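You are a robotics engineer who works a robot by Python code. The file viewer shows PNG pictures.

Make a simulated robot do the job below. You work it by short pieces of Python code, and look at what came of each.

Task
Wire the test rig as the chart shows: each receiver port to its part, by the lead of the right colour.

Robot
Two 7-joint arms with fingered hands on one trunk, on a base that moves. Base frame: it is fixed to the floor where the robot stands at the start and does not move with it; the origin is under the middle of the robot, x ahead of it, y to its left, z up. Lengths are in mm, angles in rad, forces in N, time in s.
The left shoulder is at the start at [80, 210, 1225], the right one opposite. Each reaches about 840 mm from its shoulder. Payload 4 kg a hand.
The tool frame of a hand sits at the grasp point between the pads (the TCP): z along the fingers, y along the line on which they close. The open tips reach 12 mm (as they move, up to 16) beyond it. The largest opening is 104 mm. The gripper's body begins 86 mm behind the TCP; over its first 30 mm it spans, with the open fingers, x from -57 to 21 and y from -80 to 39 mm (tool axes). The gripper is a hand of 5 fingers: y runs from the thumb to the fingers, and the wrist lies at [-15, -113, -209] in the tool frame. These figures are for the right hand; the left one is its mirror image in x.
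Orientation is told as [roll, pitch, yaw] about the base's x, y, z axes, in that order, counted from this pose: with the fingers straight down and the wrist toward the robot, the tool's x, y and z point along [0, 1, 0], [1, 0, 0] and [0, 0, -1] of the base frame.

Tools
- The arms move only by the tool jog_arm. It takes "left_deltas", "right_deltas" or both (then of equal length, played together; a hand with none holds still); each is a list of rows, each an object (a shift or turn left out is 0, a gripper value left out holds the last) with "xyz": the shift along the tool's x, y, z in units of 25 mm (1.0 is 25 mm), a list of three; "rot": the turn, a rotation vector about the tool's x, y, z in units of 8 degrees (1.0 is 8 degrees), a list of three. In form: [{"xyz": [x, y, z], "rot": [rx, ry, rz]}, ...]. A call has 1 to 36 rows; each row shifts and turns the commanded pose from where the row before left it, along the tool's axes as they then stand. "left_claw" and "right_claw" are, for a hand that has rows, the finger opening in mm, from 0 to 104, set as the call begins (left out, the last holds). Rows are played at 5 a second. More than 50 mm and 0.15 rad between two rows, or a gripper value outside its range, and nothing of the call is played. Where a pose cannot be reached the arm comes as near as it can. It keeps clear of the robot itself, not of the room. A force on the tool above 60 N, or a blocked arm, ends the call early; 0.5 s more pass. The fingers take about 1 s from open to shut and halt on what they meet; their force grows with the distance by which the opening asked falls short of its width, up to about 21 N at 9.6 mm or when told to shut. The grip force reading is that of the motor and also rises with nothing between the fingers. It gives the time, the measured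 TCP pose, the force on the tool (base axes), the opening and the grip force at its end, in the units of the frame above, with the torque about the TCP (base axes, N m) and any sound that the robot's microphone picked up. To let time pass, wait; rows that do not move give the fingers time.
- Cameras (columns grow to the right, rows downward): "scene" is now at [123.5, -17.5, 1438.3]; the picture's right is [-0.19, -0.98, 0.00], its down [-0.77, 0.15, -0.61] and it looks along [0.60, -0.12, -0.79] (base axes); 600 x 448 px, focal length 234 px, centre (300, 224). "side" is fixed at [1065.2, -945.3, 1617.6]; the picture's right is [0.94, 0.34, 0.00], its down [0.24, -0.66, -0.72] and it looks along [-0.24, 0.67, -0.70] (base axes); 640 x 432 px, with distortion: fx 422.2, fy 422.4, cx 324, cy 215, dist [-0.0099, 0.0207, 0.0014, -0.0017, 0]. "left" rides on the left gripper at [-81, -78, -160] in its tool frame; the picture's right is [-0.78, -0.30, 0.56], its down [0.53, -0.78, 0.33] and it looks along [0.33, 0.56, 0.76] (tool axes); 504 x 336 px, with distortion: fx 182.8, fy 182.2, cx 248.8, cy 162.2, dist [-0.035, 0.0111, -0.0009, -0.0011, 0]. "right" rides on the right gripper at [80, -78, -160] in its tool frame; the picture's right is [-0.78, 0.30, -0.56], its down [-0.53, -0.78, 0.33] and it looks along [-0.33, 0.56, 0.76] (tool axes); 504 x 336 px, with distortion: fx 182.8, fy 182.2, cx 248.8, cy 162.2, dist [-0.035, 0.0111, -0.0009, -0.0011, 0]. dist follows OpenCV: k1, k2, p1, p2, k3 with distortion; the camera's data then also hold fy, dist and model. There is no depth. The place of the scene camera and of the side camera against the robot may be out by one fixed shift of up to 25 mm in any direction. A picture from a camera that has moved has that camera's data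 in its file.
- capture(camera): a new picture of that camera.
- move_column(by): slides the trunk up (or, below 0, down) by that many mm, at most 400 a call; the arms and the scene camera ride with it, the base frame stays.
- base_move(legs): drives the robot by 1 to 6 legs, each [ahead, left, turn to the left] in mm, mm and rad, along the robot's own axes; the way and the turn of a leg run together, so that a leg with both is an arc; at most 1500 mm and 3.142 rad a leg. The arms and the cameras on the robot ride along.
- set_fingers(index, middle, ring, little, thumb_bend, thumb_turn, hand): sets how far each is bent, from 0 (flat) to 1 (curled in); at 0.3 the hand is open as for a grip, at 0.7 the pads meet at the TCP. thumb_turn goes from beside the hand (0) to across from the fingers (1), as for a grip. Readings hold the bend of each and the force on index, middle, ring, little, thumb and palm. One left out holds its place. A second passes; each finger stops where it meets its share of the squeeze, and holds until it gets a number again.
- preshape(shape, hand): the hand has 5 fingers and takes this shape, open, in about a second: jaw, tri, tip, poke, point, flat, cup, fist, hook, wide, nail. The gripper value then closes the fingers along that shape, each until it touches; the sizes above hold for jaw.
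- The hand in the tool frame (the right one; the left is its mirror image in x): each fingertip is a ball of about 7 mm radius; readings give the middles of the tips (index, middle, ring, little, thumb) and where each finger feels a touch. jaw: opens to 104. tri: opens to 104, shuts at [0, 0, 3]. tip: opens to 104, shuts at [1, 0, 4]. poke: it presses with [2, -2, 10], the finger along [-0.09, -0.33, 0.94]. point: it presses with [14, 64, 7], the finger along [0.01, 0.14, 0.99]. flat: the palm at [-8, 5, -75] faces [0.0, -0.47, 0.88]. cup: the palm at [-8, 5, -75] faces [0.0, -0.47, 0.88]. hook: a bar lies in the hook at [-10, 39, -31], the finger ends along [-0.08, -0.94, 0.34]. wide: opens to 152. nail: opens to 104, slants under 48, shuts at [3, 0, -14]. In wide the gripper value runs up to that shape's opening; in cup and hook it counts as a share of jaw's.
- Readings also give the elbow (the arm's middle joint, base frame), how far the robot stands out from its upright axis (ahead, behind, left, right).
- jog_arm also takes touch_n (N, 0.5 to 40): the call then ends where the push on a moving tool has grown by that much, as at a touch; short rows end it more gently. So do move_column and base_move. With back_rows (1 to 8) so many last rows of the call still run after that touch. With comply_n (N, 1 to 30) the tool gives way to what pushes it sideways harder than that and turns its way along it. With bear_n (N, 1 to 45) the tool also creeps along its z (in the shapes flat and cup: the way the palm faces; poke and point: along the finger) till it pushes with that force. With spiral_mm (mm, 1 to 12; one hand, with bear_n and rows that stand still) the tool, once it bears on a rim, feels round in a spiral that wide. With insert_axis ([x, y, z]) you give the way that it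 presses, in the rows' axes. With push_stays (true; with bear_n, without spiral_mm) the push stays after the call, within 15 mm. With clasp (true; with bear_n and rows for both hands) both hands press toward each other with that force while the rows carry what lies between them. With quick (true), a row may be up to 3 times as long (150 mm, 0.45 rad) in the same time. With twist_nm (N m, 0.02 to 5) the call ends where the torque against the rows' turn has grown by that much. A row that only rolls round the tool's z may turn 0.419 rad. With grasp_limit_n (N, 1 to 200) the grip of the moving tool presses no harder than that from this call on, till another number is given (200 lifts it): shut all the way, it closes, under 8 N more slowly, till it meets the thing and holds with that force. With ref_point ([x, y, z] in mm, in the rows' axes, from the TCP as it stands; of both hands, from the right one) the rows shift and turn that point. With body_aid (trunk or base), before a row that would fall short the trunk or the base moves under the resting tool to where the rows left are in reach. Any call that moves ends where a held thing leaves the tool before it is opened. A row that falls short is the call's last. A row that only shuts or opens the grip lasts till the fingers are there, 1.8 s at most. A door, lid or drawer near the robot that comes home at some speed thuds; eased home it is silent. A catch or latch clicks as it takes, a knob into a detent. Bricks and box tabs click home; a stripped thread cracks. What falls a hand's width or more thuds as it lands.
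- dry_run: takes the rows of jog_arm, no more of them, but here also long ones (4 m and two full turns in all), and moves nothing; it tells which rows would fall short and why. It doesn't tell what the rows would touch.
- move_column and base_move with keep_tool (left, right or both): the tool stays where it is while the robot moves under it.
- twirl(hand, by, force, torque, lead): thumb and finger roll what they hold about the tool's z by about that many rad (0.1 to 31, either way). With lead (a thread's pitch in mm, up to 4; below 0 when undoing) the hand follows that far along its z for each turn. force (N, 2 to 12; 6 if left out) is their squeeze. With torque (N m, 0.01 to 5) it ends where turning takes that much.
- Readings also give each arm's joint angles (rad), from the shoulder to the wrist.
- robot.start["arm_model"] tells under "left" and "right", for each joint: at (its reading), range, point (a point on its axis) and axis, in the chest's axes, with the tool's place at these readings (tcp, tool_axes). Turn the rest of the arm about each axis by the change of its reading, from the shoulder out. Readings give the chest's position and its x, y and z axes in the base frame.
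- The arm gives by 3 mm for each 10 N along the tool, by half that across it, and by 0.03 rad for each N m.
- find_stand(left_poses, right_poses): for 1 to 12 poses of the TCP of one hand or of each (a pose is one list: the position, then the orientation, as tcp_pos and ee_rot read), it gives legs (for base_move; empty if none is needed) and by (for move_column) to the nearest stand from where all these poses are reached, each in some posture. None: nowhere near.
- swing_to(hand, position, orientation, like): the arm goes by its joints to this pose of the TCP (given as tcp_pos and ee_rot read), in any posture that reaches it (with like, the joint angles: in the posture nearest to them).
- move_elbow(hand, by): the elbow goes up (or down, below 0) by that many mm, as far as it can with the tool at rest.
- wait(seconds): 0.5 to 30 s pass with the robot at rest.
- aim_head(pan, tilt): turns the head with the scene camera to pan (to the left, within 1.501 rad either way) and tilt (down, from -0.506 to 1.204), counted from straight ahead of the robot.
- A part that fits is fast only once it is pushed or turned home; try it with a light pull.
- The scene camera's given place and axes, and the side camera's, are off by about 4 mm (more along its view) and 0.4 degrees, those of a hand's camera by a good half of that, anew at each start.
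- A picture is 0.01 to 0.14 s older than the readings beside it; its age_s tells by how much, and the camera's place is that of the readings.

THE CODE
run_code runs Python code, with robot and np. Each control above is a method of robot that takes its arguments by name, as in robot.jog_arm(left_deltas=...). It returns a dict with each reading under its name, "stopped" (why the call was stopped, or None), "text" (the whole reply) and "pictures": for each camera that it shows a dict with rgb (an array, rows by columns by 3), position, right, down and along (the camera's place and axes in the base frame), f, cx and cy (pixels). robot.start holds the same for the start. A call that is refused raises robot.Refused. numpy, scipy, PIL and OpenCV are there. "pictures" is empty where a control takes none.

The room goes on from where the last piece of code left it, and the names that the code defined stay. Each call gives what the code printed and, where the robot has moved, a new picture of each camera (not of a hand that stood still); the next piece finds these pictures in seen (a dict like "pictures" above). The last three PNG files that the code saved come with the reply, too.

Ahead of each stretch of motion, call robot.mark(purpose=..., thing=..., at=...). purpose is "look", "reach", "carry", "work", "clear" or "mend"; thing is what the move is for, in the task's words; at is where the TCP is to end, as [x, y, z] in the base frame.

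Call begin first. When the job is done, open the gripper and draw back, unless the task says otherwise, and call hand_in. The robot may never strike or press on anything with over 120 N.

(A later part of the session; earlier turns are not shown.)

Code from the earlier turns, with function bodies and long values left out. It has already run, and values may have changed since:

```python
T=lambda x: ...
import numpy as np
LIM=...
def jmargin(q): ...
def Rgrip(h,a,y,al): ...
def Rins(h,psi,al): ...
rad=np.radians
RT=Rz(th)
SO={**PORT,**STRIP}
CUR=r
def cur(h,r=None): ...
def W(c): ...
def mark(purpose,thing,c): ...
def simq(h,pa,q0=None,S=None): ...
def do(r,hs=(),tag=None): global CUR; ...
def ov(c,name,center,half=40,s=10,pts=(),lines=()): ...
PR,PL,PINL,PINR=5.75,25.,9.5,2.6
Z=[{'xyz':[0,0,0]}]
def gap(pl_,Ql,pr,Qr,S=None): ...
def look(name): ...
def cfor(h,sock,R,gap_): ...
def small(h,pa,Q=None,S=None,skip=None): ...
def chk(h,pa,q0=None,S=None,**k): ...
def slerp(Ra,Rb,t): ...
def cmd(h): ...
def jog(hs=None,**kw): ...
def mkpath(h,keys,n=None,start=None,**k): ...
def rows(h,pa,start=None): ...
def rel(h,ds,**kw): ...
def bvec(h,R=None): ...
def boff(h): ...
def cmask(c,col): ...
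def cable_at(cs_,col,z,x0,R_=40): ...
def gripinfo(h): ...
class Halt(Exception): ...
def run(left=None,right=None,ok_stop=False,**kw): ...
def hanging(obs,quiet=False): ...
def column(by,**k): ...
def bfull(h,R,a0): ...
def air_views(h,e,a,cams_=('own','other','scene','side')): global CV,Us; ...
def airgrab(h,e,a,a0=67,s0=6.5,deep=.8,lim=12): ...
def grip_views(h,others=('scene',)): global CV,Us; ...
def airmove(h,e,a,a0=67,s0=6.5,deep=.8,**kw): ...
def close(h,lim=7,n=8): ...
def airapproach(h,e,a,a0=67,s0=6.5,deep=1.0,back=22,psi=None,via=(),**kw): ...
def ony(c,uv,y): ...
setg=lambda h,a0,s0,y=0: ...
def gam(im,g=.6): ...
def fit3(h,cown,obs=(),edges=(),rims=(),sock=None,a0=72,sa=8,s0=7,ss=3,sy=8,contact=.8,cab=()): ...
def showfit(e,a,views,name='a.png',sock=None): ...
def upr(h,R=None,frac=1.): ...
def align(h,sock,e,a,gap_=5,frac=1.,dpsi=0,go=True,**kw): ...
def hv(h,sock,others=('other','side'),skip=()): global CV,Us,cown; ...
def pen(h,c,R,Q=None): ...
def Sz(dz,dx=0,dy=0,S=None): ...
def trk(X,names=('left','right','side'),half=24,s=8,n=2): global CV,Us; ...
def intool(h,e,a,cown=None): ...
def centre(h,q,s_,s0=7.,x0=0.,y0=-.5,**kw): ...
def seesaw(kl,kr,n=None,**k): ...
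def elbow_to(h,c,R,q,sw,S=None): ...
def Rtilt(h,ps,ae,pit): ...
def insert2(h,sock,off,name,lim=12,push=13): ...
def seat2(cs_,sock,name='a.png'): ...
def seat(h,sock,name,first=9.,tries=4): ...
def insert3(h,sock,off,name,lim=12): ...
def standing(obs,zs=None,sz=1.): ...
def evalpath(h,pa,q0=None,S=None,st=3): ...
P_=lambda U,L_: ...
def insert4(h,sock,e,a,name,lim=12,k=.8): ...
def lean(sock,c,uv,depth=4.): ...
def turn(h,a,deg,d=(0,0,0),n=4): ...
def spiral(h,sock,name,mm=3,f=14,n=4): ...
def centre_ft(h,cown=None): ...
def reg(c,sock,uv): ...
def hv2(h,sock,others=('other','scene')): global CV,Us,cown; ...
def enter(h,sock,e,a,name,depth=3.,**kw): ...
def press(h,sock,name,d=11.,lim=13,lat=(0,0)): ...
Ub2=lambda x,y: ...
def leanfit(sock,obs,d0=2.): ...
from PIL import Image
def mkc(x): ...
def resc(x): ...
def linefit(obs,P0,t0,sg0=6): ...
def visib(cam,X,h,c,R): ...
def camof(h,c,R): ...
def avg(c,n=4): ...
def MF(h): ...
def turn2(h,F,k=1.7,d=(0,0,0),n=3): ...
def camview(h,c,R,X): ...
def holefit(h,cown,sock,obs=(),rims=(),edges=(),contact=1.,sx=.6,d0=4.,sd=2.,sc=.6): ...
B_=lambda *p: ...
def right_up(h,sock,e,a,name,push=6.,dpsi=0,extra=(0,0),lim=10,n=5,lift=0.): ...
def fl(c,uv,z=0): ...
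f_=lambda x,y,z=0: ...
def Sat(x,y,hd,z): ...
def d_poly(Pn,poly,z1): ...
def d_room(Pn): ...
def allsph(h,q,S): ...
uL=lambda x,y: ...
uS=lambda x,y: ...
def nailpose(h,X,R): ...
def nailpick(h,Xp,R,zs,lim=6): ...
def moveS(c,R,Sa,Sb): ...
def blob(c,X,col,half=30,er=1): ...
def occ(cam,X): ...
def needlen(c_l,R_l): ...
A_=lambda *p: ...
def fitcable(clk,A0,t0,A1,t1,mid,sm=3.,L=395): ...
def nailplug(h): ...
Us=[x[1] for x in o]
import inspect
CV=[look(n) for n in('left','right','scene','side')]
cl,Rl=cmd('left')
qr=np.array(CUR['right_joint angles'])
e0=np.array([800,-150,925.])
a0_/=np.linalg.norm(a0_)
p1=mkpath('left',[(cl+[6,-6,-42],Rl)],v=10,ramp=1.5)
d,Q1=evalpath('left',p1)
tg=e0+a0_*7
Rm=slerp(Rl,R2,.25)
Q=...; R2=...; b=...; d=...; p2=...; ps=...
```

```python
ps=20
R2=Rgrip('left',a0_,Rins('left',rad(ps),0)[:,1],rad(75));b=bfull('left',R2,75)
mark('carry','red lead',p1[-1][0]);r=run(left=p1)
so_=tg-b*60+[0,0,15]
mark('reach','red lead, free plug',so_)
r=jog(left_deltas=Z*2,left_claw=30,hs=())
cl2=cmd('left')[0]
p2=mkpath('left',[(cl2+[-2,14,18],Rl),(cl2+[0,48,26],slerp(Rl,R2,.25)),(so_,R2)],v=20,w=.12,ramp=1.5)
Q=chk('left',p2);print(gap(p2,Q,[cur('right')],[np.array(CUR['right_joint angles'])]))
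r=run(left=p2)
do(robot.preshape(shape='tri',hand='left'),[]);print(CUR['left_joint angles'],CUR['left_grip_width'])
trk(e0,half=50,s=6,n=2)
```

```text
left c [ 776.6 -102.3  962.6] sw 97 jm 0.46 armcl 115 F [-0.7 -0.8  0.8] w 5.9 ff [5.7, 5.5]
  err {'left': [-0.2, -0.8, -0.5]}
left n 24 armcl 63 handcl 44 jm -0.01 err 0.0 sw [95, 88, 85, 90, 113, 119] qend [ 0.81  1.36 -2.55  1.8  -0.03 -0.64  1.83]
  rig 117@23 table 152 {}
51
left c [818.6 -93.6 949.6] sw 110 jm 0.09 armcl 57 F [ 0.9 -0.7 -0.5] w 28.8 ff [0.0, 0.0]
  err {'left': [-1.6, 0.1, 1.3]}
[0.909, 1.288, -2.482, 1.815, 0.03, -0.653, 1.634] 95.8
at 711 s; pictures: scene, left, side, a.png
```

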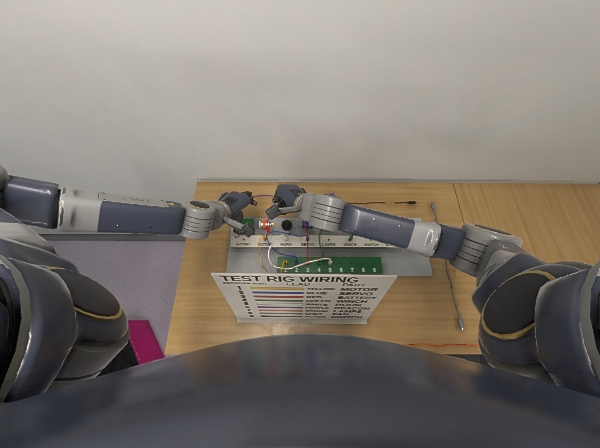

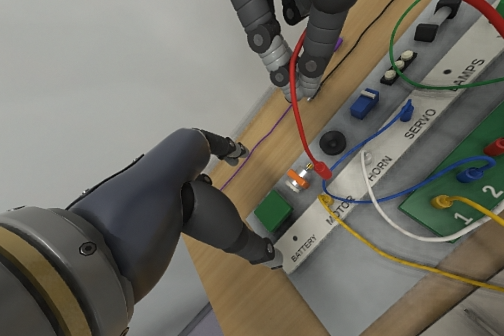

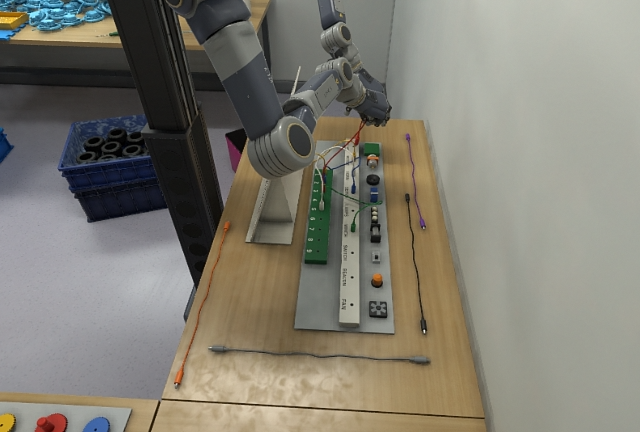

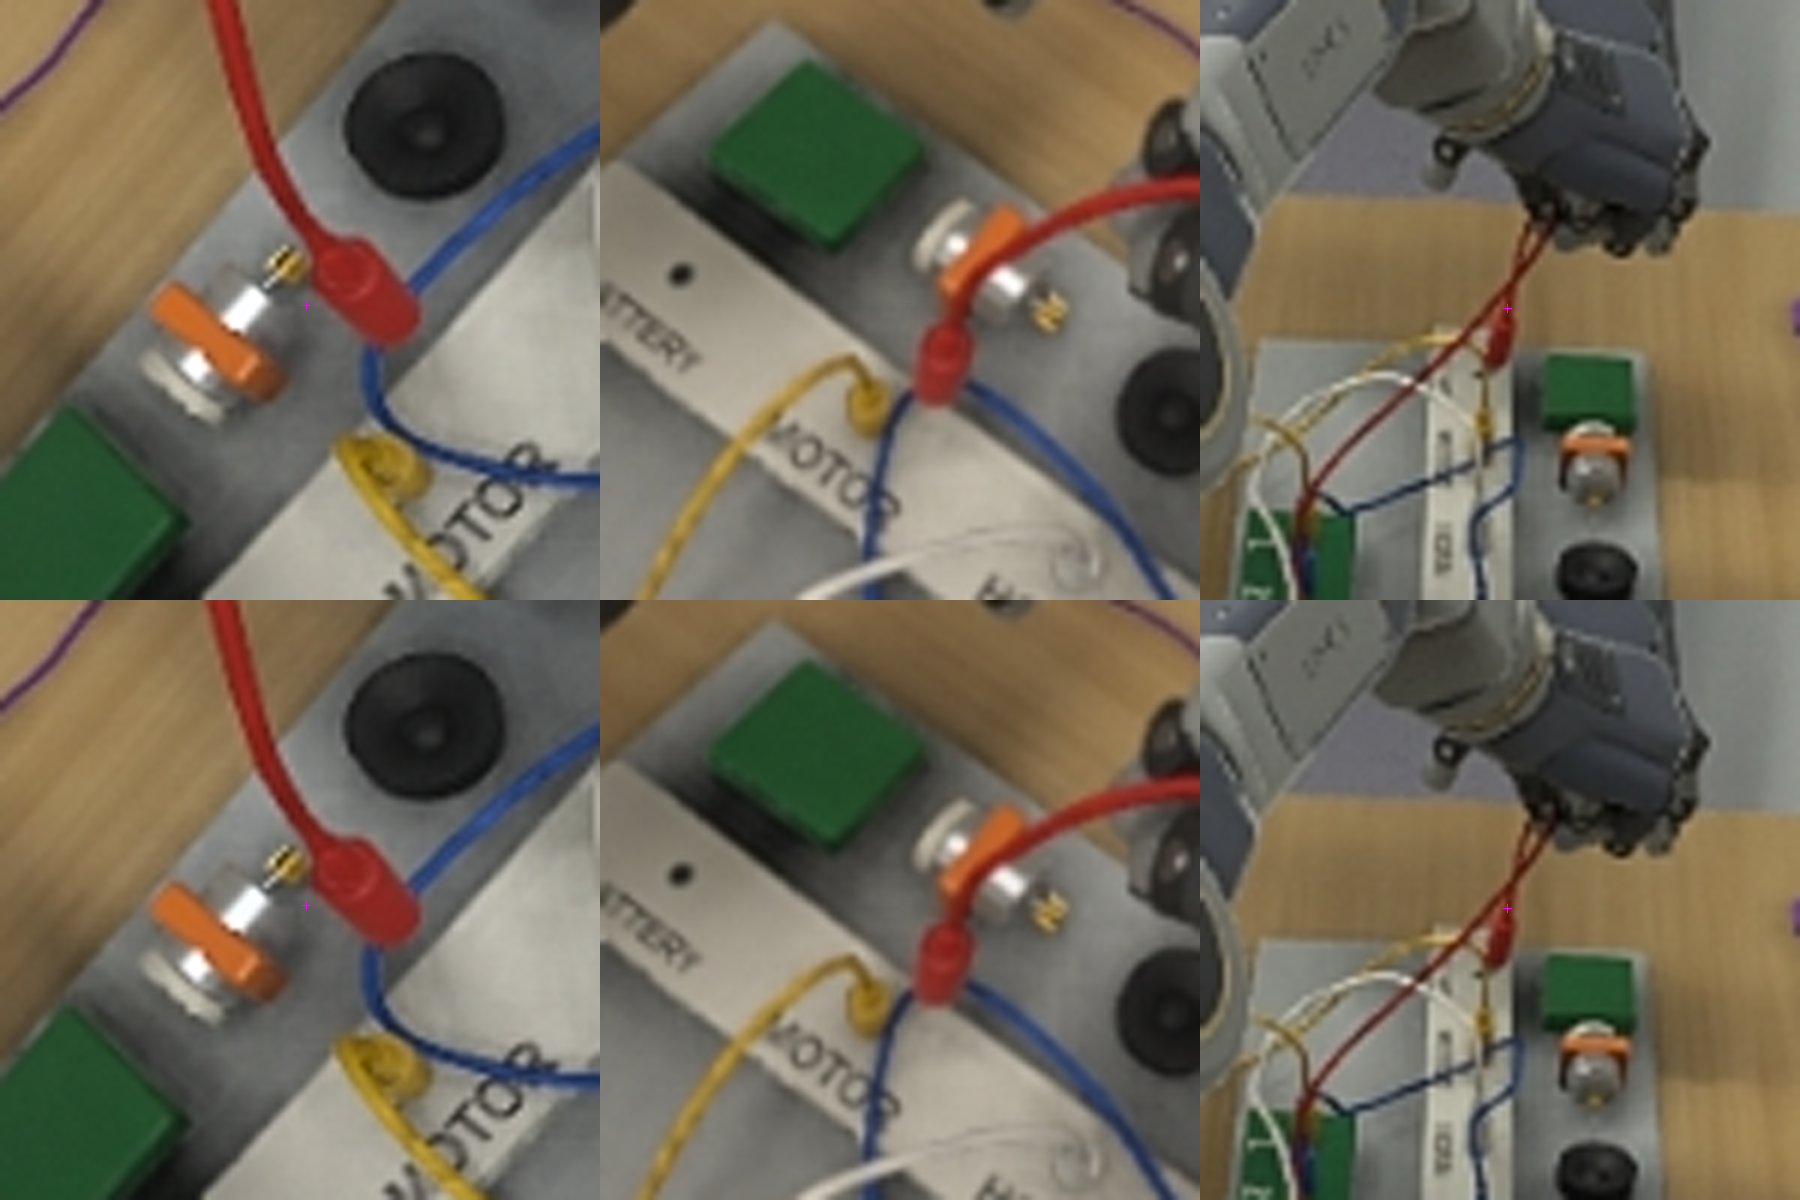

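```python
e,a=hanging([(CV[0],Us[0](347,268),Us[0](393,318),.5),(CV[1],Us[1](346,348),Us[1](335,387),.5),(CV[2],Us[2](302,318),Us[2](295,358),1.5)])
qr=np.array(CUR['right_joint angles'])
for ps in(0,10,20,30):
    R2=Rgrip('left',a,Rins('left',rad(ps),0)[:,1],rad(75));b=bfull('left',R2,75);tg=e+a*7
    p=mkpath('left',[(tg-b*22+[0,0,3],R2),(tg,R2)],v=12);d,Q=evalpath('left',p);print(ps,d,gap(p,Q,[cur('right')],[qr]));small('left',p,Q)
```

```text
rear [ 800.9 -160.6  917. ] a [-0.15  0.01 -0.99] res [ 2.6  0.2  2.1 -0.1 -0.2 -3.6 -0.5 -3.   0.7  1.8  0.2  1.9 -0.2  0. ]
0 {'j2': 1.28, 'jm': 0.09, 'q6': 0.65, 'arm': 31, 'body': 170, 'hcl': 68, 'err': 0.0, 'dq': 0.05} 23
  rig 70@6 table 111 {'white': '23@8', 'yellow': '23@6'}
10 {'j2': 1.28, 'jm': 0.09, 'q6': 0.47, 'arm': 44, 'body': 179, 'hcl': 80, 'err': 0.0, 'dq': 0.05} 19
  rig 71@6 table 111 {'yellow': '23@6'}
20 {'j2': 1.29, 'jm': 0.07, 'q6': 0.28, 'arm': 61, 'body': 181, 'hcl': 81, 'err': 0.0, 'dq': 0.11} 15
  rig 72@6 table 111 {'yellow': '24@6'}
30 {'j2': 1.32, 'jm': 0.03, 'q6': 0.07, 'arm': 62, 'body': 180, 'hcl': 81, 'err': 0.0, 'dq': 0.16} 12
  rig 73@7 table 111 {'yellow': '24@7'}
at 711 s; pictures: none, as the robot has not moved
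```

```python
mark('reach','red lead, free plug',e+a*7)
r=airapproach('left',e,a,a0=75,s0=7,deep=0,psi=12,left_claw=30)
trk(e+a*10,half=28,s=10,n=2)
```

```text
left n 9 armcl 47 handcl 80 jm 0.09 err 0.0 sw [108, 107, 106] qend [ 0.84  1.12 -2.43  1.65  0.18 -0.51  1.73]
  rig 71@6 table 111 {'yellow': '23@6'}
  gap 18
left c [ 800.  -159.6  909.6] sw 106 jm 0.14 armcl 46 F [-0.7  0.2  0.5] w 29.2 ff [0.0, 0.0]
  err {'left': [0.7, 0.8, -0.6]}
at 713 s; pictures: scene, left, side, a.png
```

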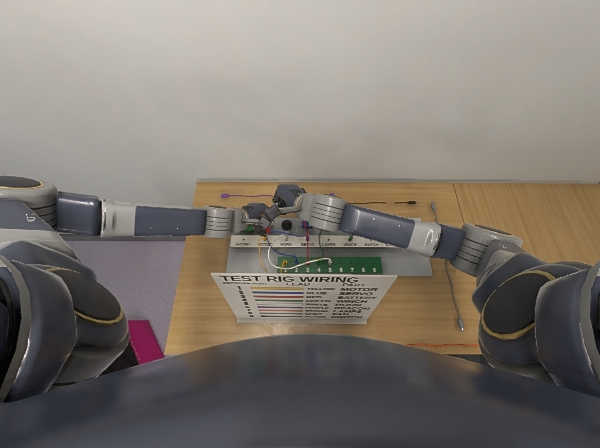

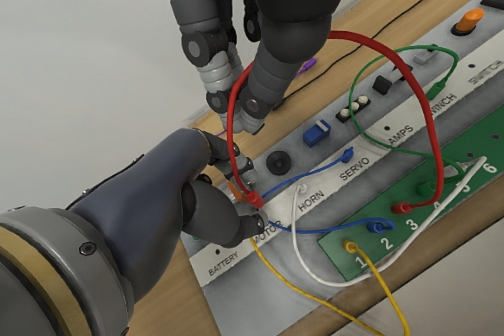

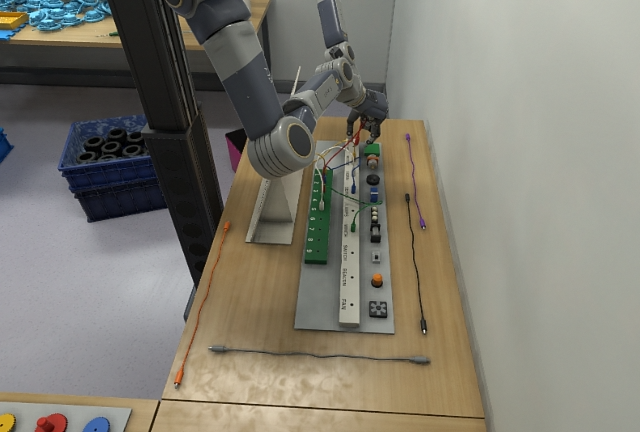

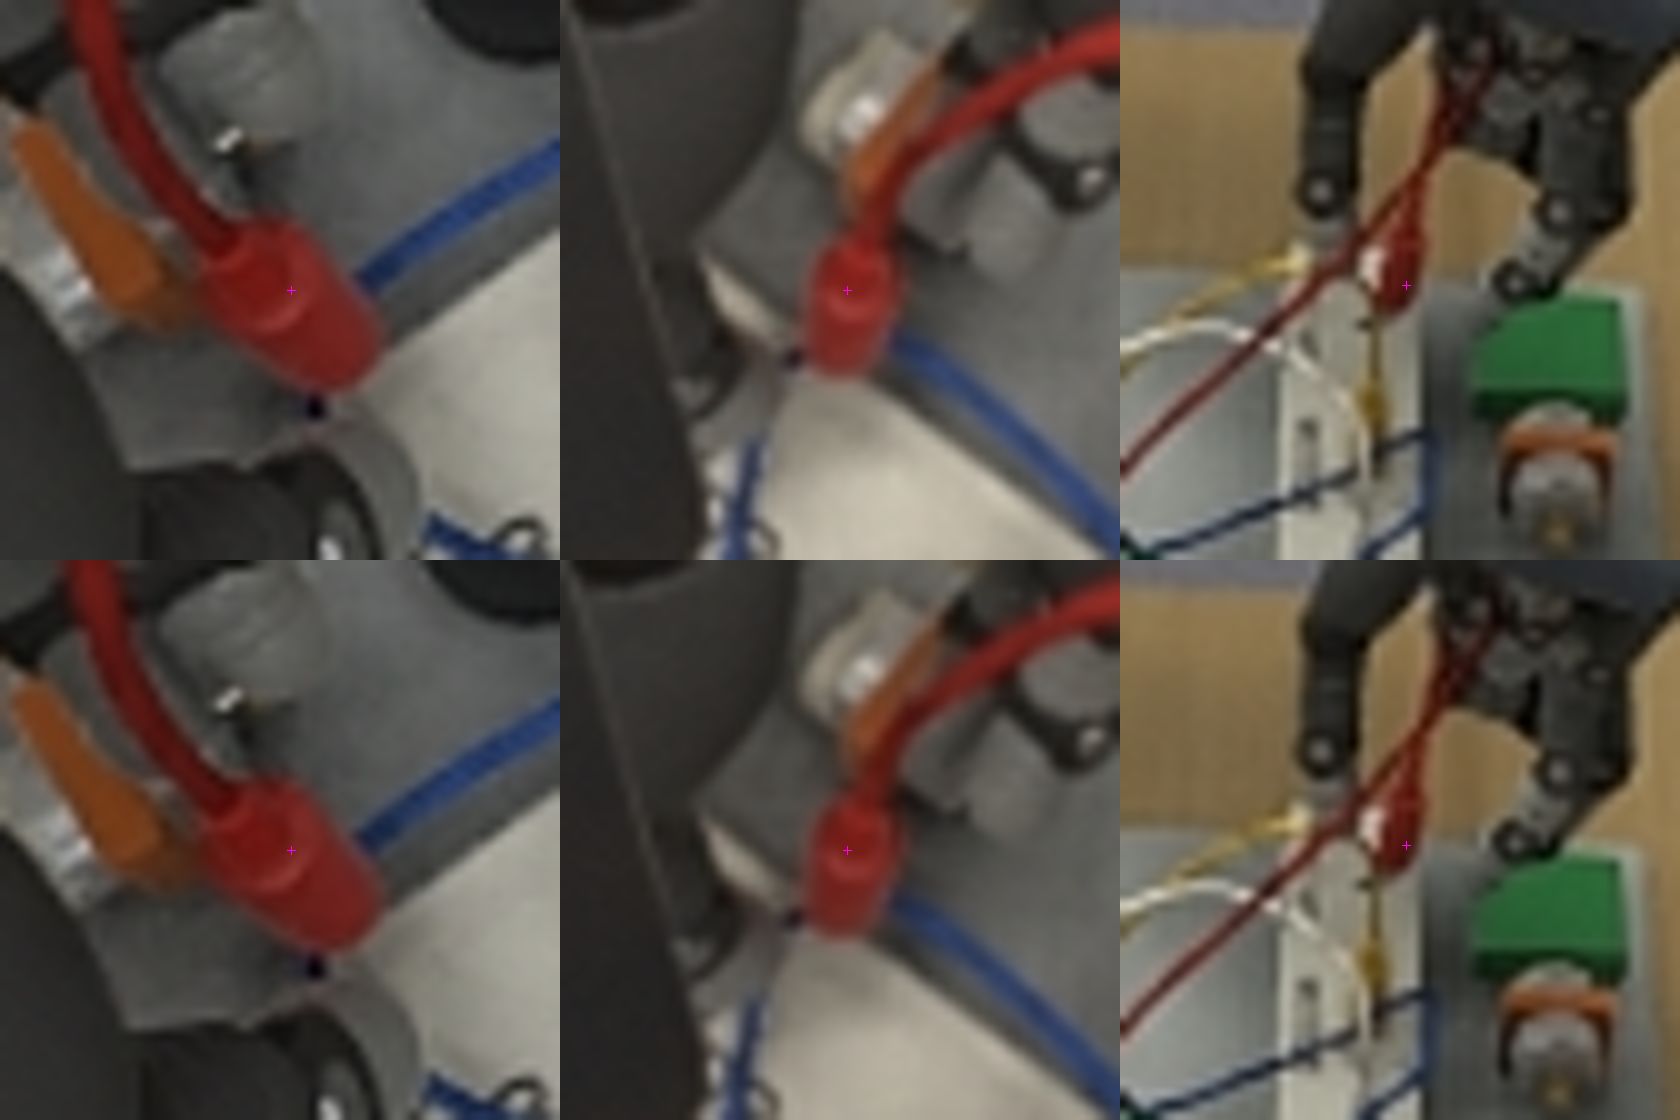

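```python
e,a=hanging([(CV[0],Us[0](258,273),Us[0](332,340),.3),(CV[1],Us[1](297,280),Us[1](280,343),.6),(CV[2],Us[2](283,243),Us[2](272,300),1.5)])
q,s_=intool('left',e,a,CV[0]);gripinfo('left')
```

```text
rear [ 799.5 -160.2  918.3] a [-0.15  0.01 -0.99] res [ 1.  -0.3  0.8 -0.4 -1.7 -2.5 -1.9 -1.7  0.4  0.6 -0.   1.4 -0.1  0. ]
  axis at fingertip level: xy [-1.5 -1.7] s 8.3 alpha 75 ay 1
  tips [[-9.7, 22.3, 4.1], [8.9, 22.5, 4.2], [0.2, -23.0, 2.9]] touch None [0.0, 0.0, 0.0, 0.0, 0.0, 0.0]
at 713 s; pictures: none, as the robot has not moved
```

```python
centre('left',q,s_,s0=7,hs=());r=close('left',7)
trk(e+a*10,half=28,s=10,n=1)
```

```text
left c [ 798.4 -160.3  911.6] sw 105 jm 0.14 armcl 45 F [ 0.3 -0.8  0.3] w 6.7 ff [2.2, 5.2]
  tips [[-9.1, 11.4, 4.0], [8.9, 11.4, 2.9], [0.2, -8.1, 3.0]] touch [[-4.4, 6.6, 2.8], [5.4, 7.3, 5.3], None, None, [0.0, -2.3, 3.3]] [2.2, 2.5, 0.0, 0.0, 5.2, 0.1]
at 717 s; pictures: scene, left, side, a.png
```

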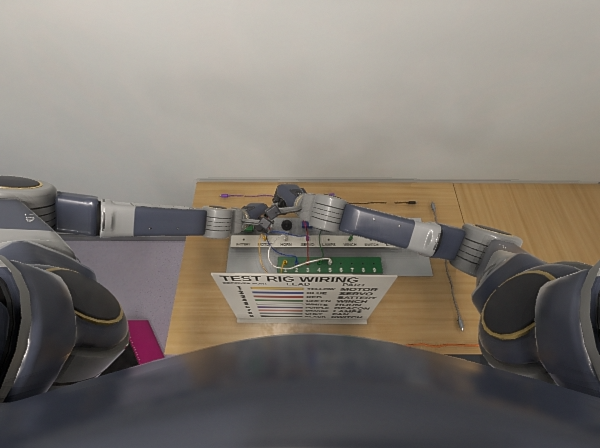

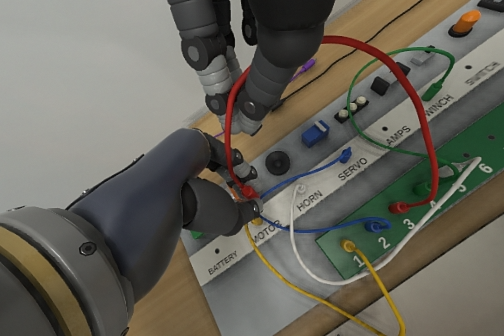

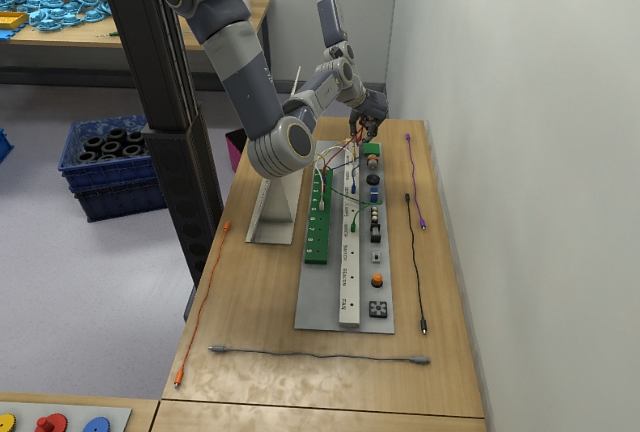

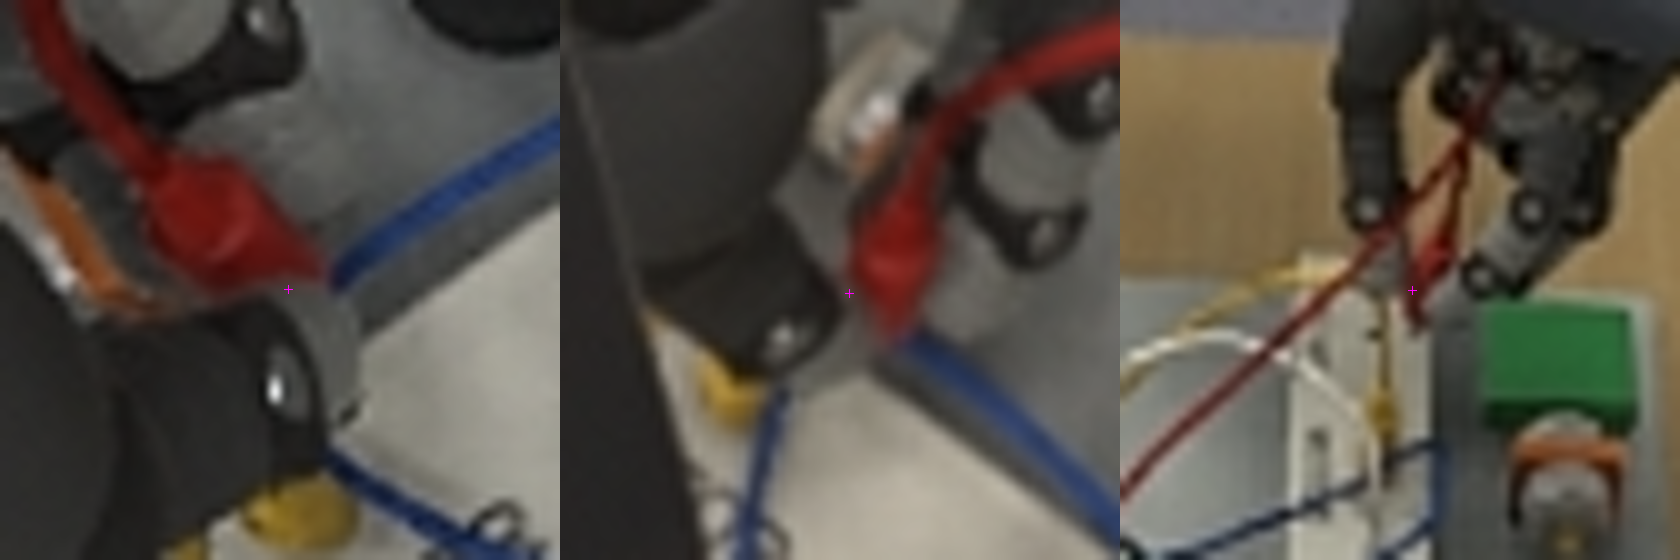

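```python
e,a=fit3('left',CV[0],obs=[(CV[0],Us[0](208,213),0,.3),(CV[1],Us[1](336,252),0,.9)],edges=[(CV[0],Us[0](268,208),.3),(CV[0],Us[0](315,257),.3)],cab=[(CV[0],Us[0](160,170),.5)],a0=75,s0=7)
showfit(e,a,[(CV[0],28,10),(CV[1],28,10),(CV[2],28,10)])
cr,Rr=cmd('right')
pr=mkpath('right',[(cr-Rr[:,2]*30+[0,0,4],Rr),(cr+[5,-75,75],Rr)],v=20);dr,Qr=evalpath('right',pr);print(dr);small('right',pr,Qr)
for ps in(15,25):
    R3=upr('left',Rins('left',rad(ps),rad(75)));c3=cfor('left','BATTERY',R3,28);cl,Rl=cmd('left')
    pl=mkpath('left',[(cl+[-2,45,12],slerp(Rl,R3,.5)),(c3+[0,-4,16],R3),(c3,R3)],v=14);d,Ql=evalpath('left',pl);print(ps,d,len(pl));small('left',pl,Ql)
print(np.linalg.norm(SO[3]+[0,0,25]-SO['BATTERY']-[0,0,60]))
```

```text
left alpha 76.4 ay -10.3 s 11.0 rear(tool) [-0.5  5.3 -7. ] a [-0.33  0.02 -0.94] tip-hole  sd [3.2 0.7 1.2] 
  res [-0.1  1.1 -2.1 -3.6 -1.7 -0.1 -0.9  1.7 -0.2  0.8  1.3  0.2 -1.3]
{'j2': 0.91, 'jm': 0.55, 'q6': 0.88, 'arm': 67, 'body': 120, 'hcl': 101, 'err': 0.0, 'dq': 0.06}
  rig 166@0 table 213 {}
15 {'j2': 1.11, 'jm': 0.04, 'q6': 0.03, 'arm': 28, 'body': 172, 'hcl': 19, 'err': 0.0, 'dq': 0.13} 11
  rig 59@10 table 82 {}
25 {'j2': 1.12, 'jm': 0.07, 'q6': 0.03, 'arm': 39, 'body': 182, 'hcl': 20, 'err': 0.0, 'dq': 0.11} 11
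  rig 59@10 table 82 {}
247.0297274995667
at 717 s; pictures: a.png
```

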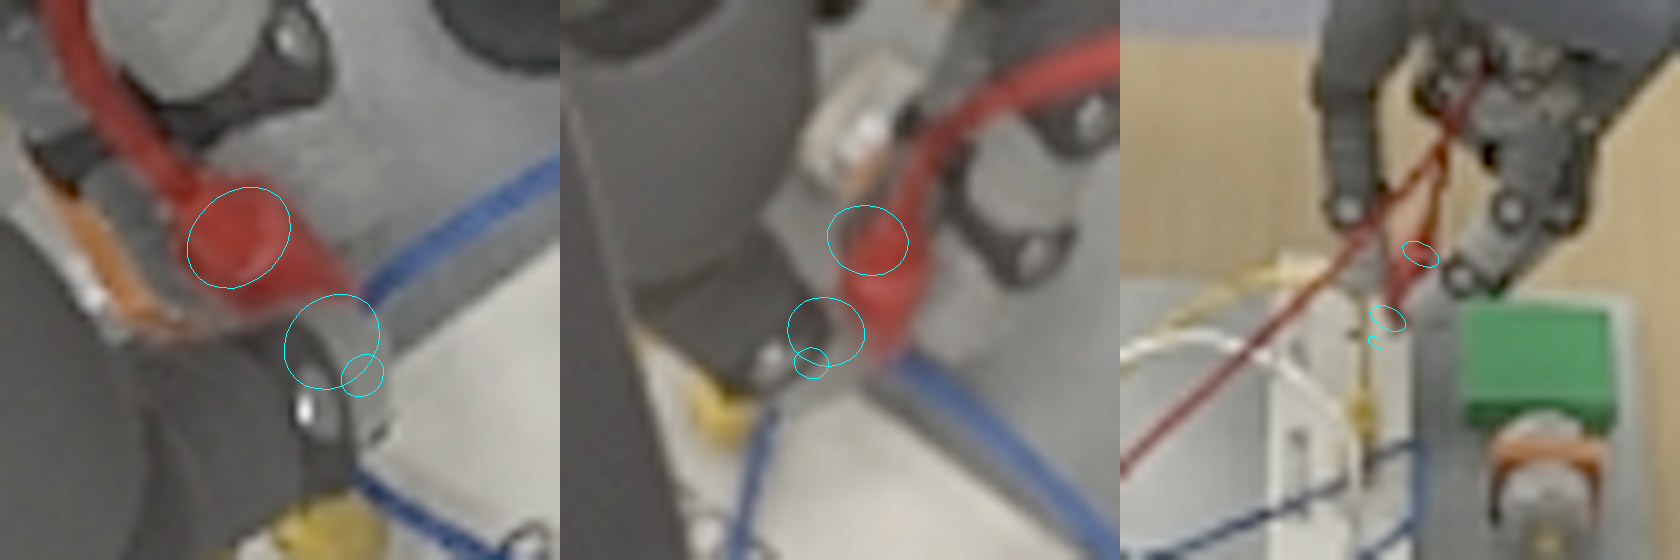

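```python
e,a=fit3('left',CV[0],obs=[(CV[0],Us[0](208,213),0,.3),(CV[1],Us[1](336,252),0,1.5)],edges=[(CV[0],Us[0](268,208),.3),(CV[0],Us[0](315,257),.3)],a0=75,s0=8,sy=3,ss=1.5)
mark('clear','red lead',pr[-1][0])
r=jog(right_deltas=Z*2,right_claw=36,hs=())
r=run(right=pr)
R3=upr('left',Rins('left',rad(15),rad(75)));c3=cfor('left','BATTERY',R3,26);cl,Rl=cmd('left')
pl=mkpath('left',[(cl+[-2,45,12],slerp(Rl,R3,.5)),(c3+[0,-4,16],R3),(c3,R3)],v=14);Q=chk('left',pl)
mark('carry','red lead to BATTERY',c3);r=run(left=pl+pl[-1:]);gripinfo('left')
CV=[avg(n,3) if False else look(n) for n in('left','right','side')]
X=SO['BATTERY']+[0,0,25];o=[ov(c_,None,X,hf,s_,pts=[SO['BATTERY']]) for c_,hf,s_ in zip(CV,(32,24,24),(9,12,12))];Us=[x[1] for x in o];Image.fromarray(np.hstack([gam(x[0]) for x in o])).save('a.png')
```

```text
left alpha 74.2 ay -4.7 s 11.4 rear(tool) [-1.   4.7 -7.8] a [-0.23  0.04 -0.97] tip-hole  sd [1.4 0.6 1. ] 
  res [ 0.2  1.3 -1.3 -2.1 -1.8  0.1  1.7 -1.   1.4  2.3 -0.1 -1.6]
right c [ 822.  -270.5 1077.9] sw 74 jm 0.55 armcl 131 F [ 0.2  0.5 -0.3] w 34.9 ff [0.1, 0.0]
  err {'right': [0.3, -1.1, 0.1]}
left n 11 armcl 37 handcl 37 jm 0.05 err 0.0 sw [102, 92, 77, 71] qend [ 1.5   0.92 -2.5   1.49 -0.38 -0.08  1.56]
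  rig 57@10 table 80 {}
left c [787.  -64.4 872.9] sw 72 jm 0.05 armcl 63 F [ 0.1  0.5 -0.9] w 5.1 ff [2.4, 4.1]
  err {'left': [-0.0, -0.9, 0.7]}
  tips [[-7.5, 9.6, 4.0], [8.9, 11.4, 4.0], [0.2, -9.1, 3.0]] touch [[-4.1, 7.1, 2.9], [5.6, 6.8, 5.5], None, None, [1.3, -2.6, 2.9]] [2.4, 2.4, 0.0, 0.1, 4.1, 0.1]
at 723 s; pictures: scene, right, left, side, a.png
```

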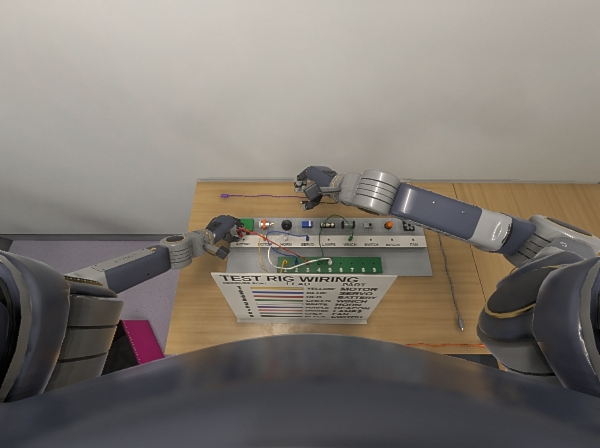

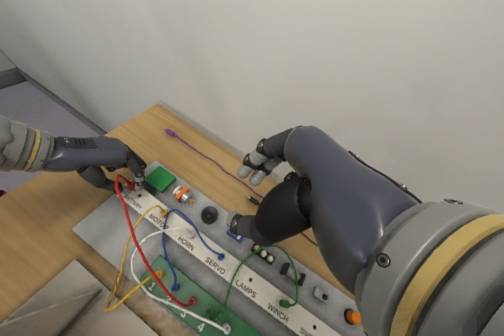

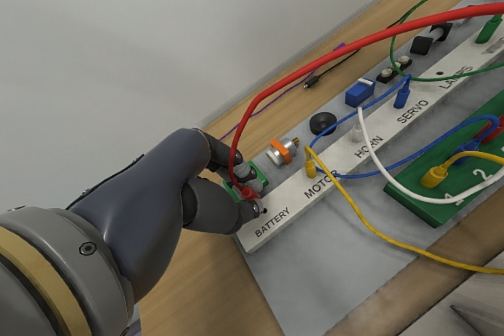

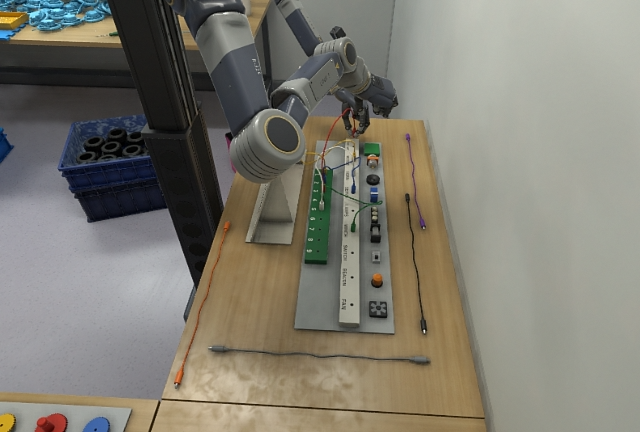

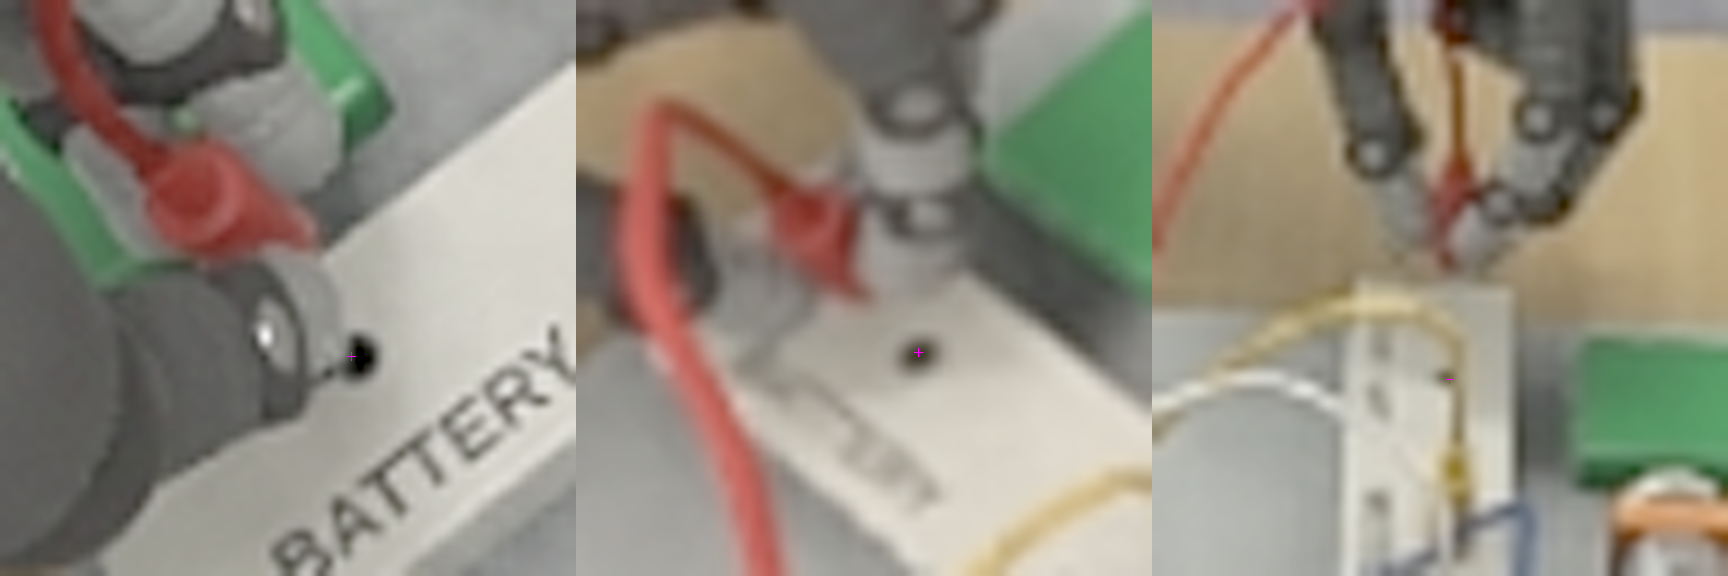

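```python
CV=[avg(c,5) for c in CV]
X=SO['BATTERY']+[0,0,32];o=[ov(c_,None,X,hf,s_) for c_,hf,s_ in zip(CV,(20,15,15),(15,20,20))];Us=[x[1] for x in o];Image.fromarray(np.hstack([gam(x[0]) for x in o])).save('a.png')
```

```text
at 723 s; pictures: a.png
```

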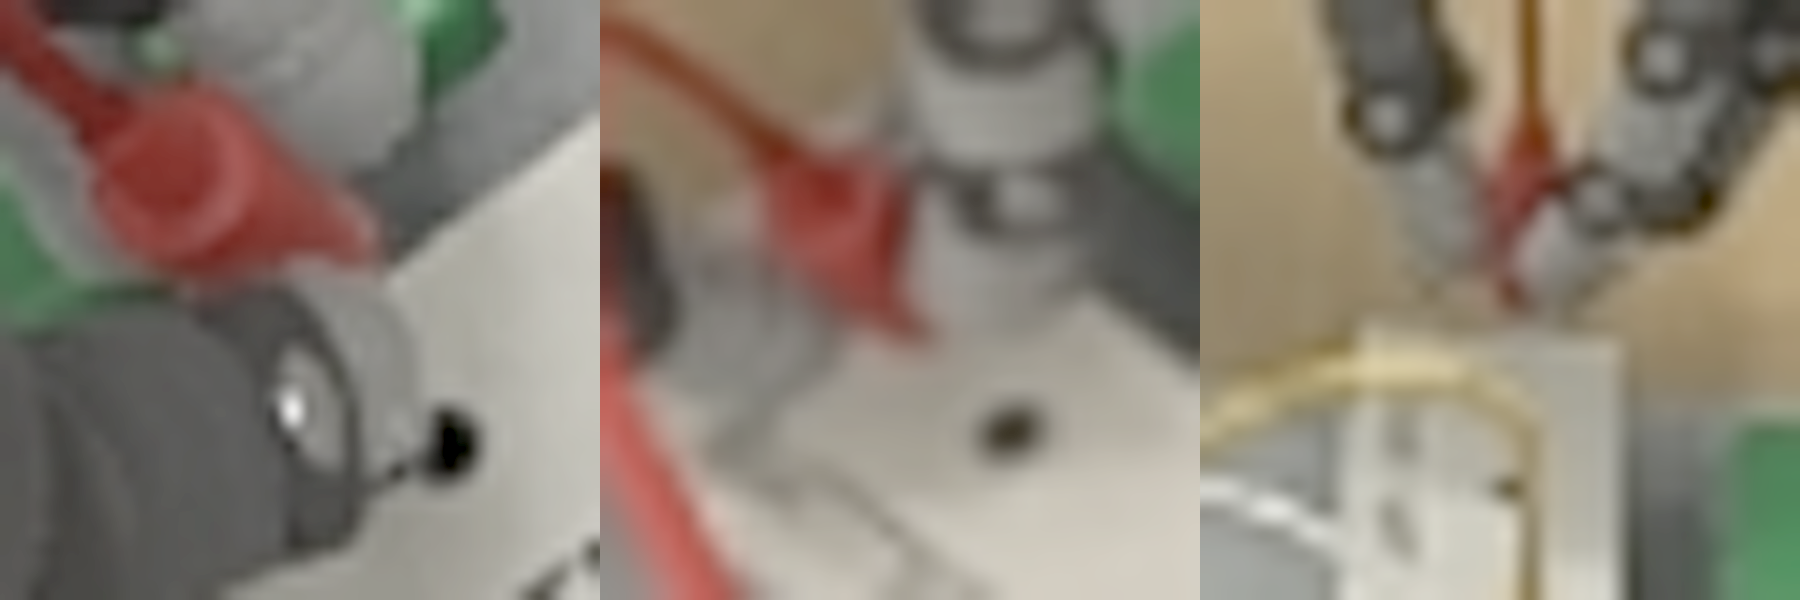

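```python
c0=reg(CV[0],'BATTERY',Us[0](446,444));c1=reg(CV[1],'BATTERY',Us[1](412,432));c2=reg(CV[2],'BATTERY',Us[2](309,487))
e,a=fit3('left',c0,obs=[(c0,Us[0](176,172),0,.25),(c1,Us[1](232,205),0,.4)],edges=[(c0,Us[0](270,130),.25),(c0,Us[0](350,198),.25),(c1,Us[1](190,262),.4),(c1,Us[1](250,318),.4)],rims=[(c0,Us[0](381,245),PL,.4),(c1,Us[1](312,344),PL,.4)],cab=[(c2,Us[2](331,110),.4),(c2,Us[2](327,175),.4)],sock='BATTERY',a0=75,s0=9)
showfit(e,a,[(c0,20,15),(c1,15,20),(c2,15,20)],sock='BATTERY')
```

```text
reg shift [0.5 0.7 0.3]
reg shift [0.3 0.5 0.3]
reg shift [ 1.  -0.5 -0.6]
left alpha 78.2 ay 0.4 s 11.5 rear(tool) [-0.5  3.2 -8.3] a [ 0.07 -0.09 -0.99] tip-hole [ 1.5 -2.1 27.4] sd [0.8 0.4 0.7] 
  res [ 0.7 -0.7 -0.7 -0.8  0.4  0.   0.6  0.6  0.9  0.3 -0.5 -0.9  2.1 -0.8  0.7  0.8  0.4  0. ]
at 723 s; pictures: a.png
```

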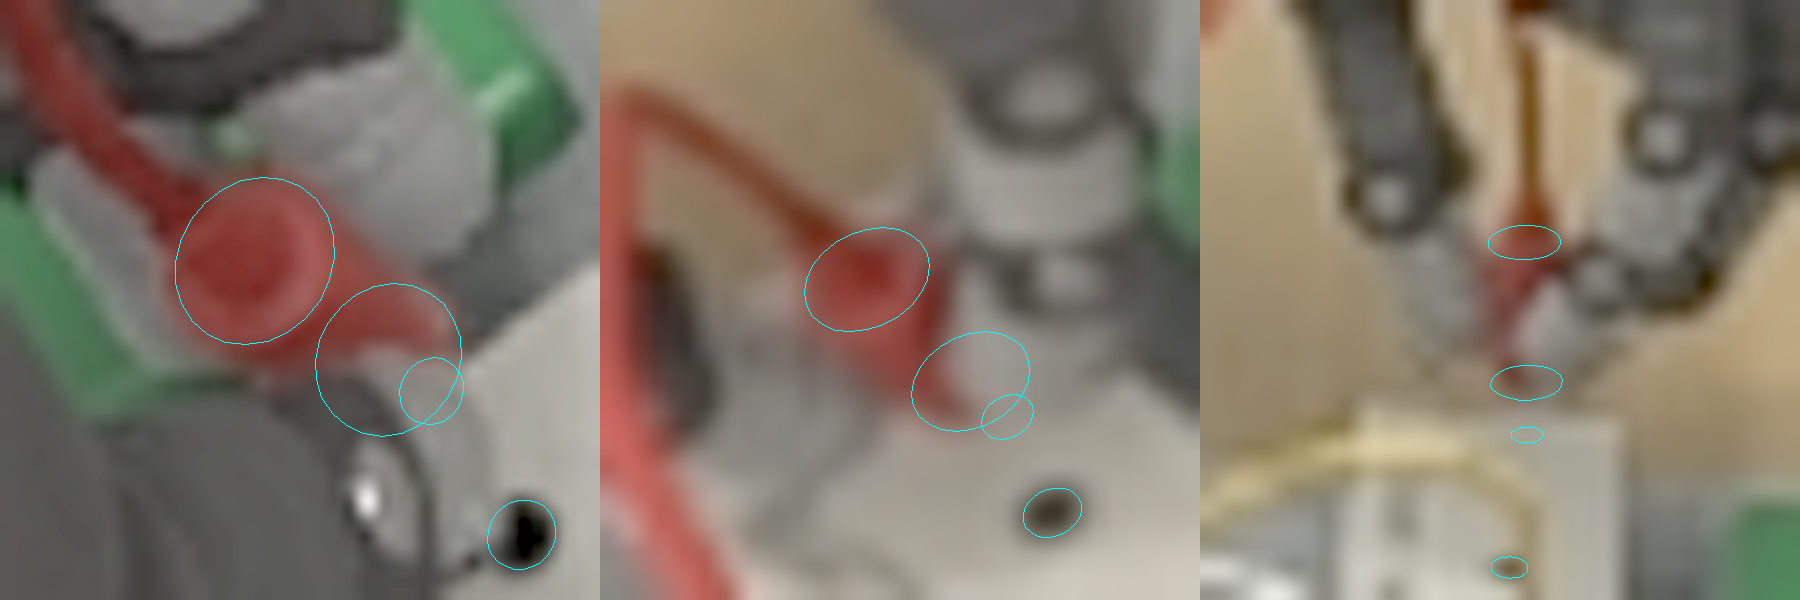

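```python
r,F,d=enter('left','BATTERY',e,a,'red',depth=4.5);print(MF('left'));gripinfo('left');print('snap' in r['text'])
CV=[avg(look(n),4) for n in('left','right','side')]
X=SO['BATTERY']+[0,0,18];o=[ov(c_,None,X,hf,s_) for c_,hf,s_ in zip(CV,(20,15,15),(15,20,20))];Us=[x[1] for x in o];Image.fromarray(np.hstack([gam(x[0]) for x in o])).save('a.png')
```

```text
enter: stopped  depth 2.0 F [0.6 0.1 1.4] [2.5, 2.6, 0.0, 0.1, 4.4, 0.0]
[-0.21  0.23  1.7 ]
  tips [[-7.5, 9.6, 4.0], [8.9, 11.4, 4.0], [0.2, -9.1, 3.0]] touch [[-4.5, 7.4, 3.1], [6.2, 7.4, 6.0], None, None, [0.9, -3.2, 2.8]] [2.5, 2.6, 0.0, 0.1, 4.4, 0.0]
False
at 728 s; pictures: scene, left, side, a.png
```

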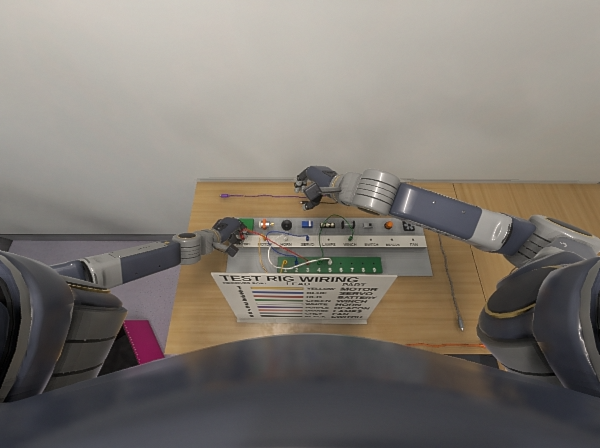

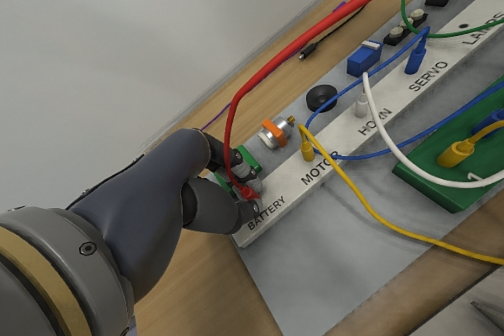

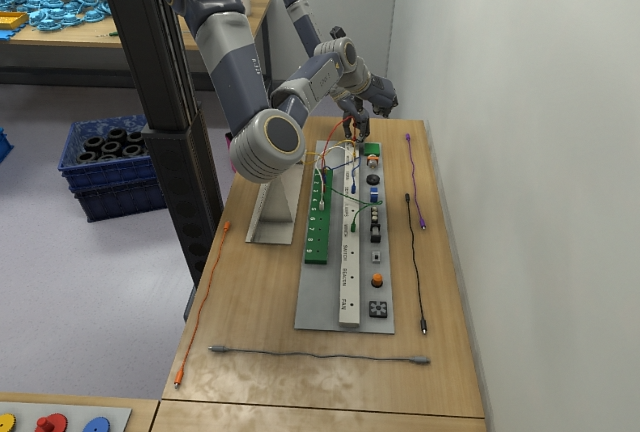

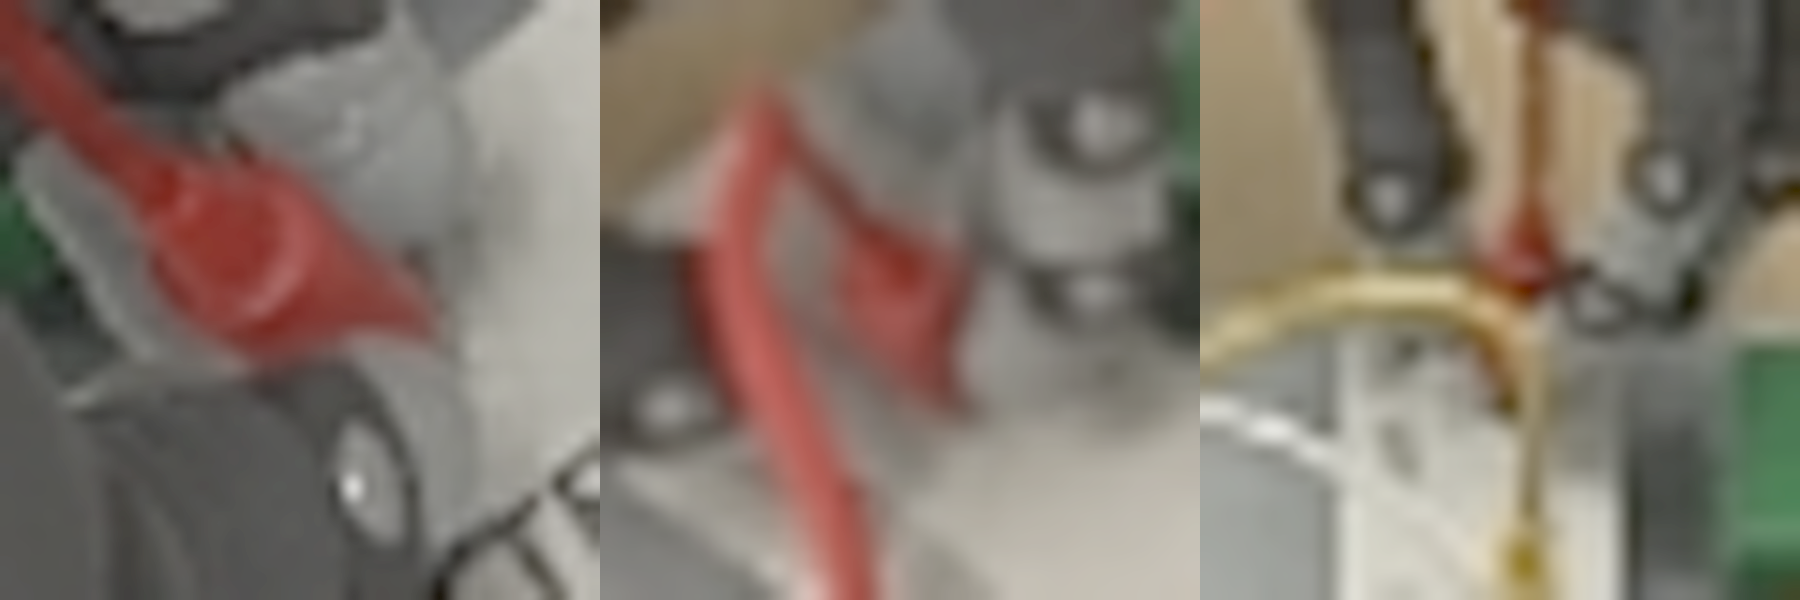

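```python
def withpos(c,cref): c2_=dict(cref);c2_['rgb']=c['rgb'];return c2_
d1=withpos(CV[1],c1);d2=withpos(CV[2],c2);d0=dict(CV[0]);d0['position']=np.array(CV[0]['position'])+RT@np.array([.5,.7,.3])
e,a=holefit('left',d0,'BATTERY',obs=[(d0,Us[0](232,243),0,.25),(d1,Us[1](298,283),0,.4),(d2,Us[2](318,252),0,.4)],rims=[(d0,Us[0](437,335),PL,.4)],edges=[(d0,Us[0](330,205),.25),(d0,Us[0](400,270),.25),(d1,Us[1](262,345),.4),(d1,Us[1](305,388),.4)],d0=3,sd=1.5,sc=1.,sx=1.5)
showfit(e,a,[(d0,20,15),(d1,15,20),(d2,15,20)],sock='BATTERY')
```

```text
tip-hole [ 0.2 -0.3 -2. ] rear-hole [ 0.3 -0.8 32.5] lean 0.8 camoff [0.4 1.  1.6] s 13.0 alpha 77 ay -0 sd [0.76 0.75 0.93 0.03 0.01] 
 res [ 0.9 -0.4 -0.4 -0.5  0.4 -1.1 -0.7  0.6 -0.1  0.4 -0.4  2.  -0.5  1.8  0.1 -0.2  0.7  0.4  1.   1.6]
at 728 s; pictures: a.png
```

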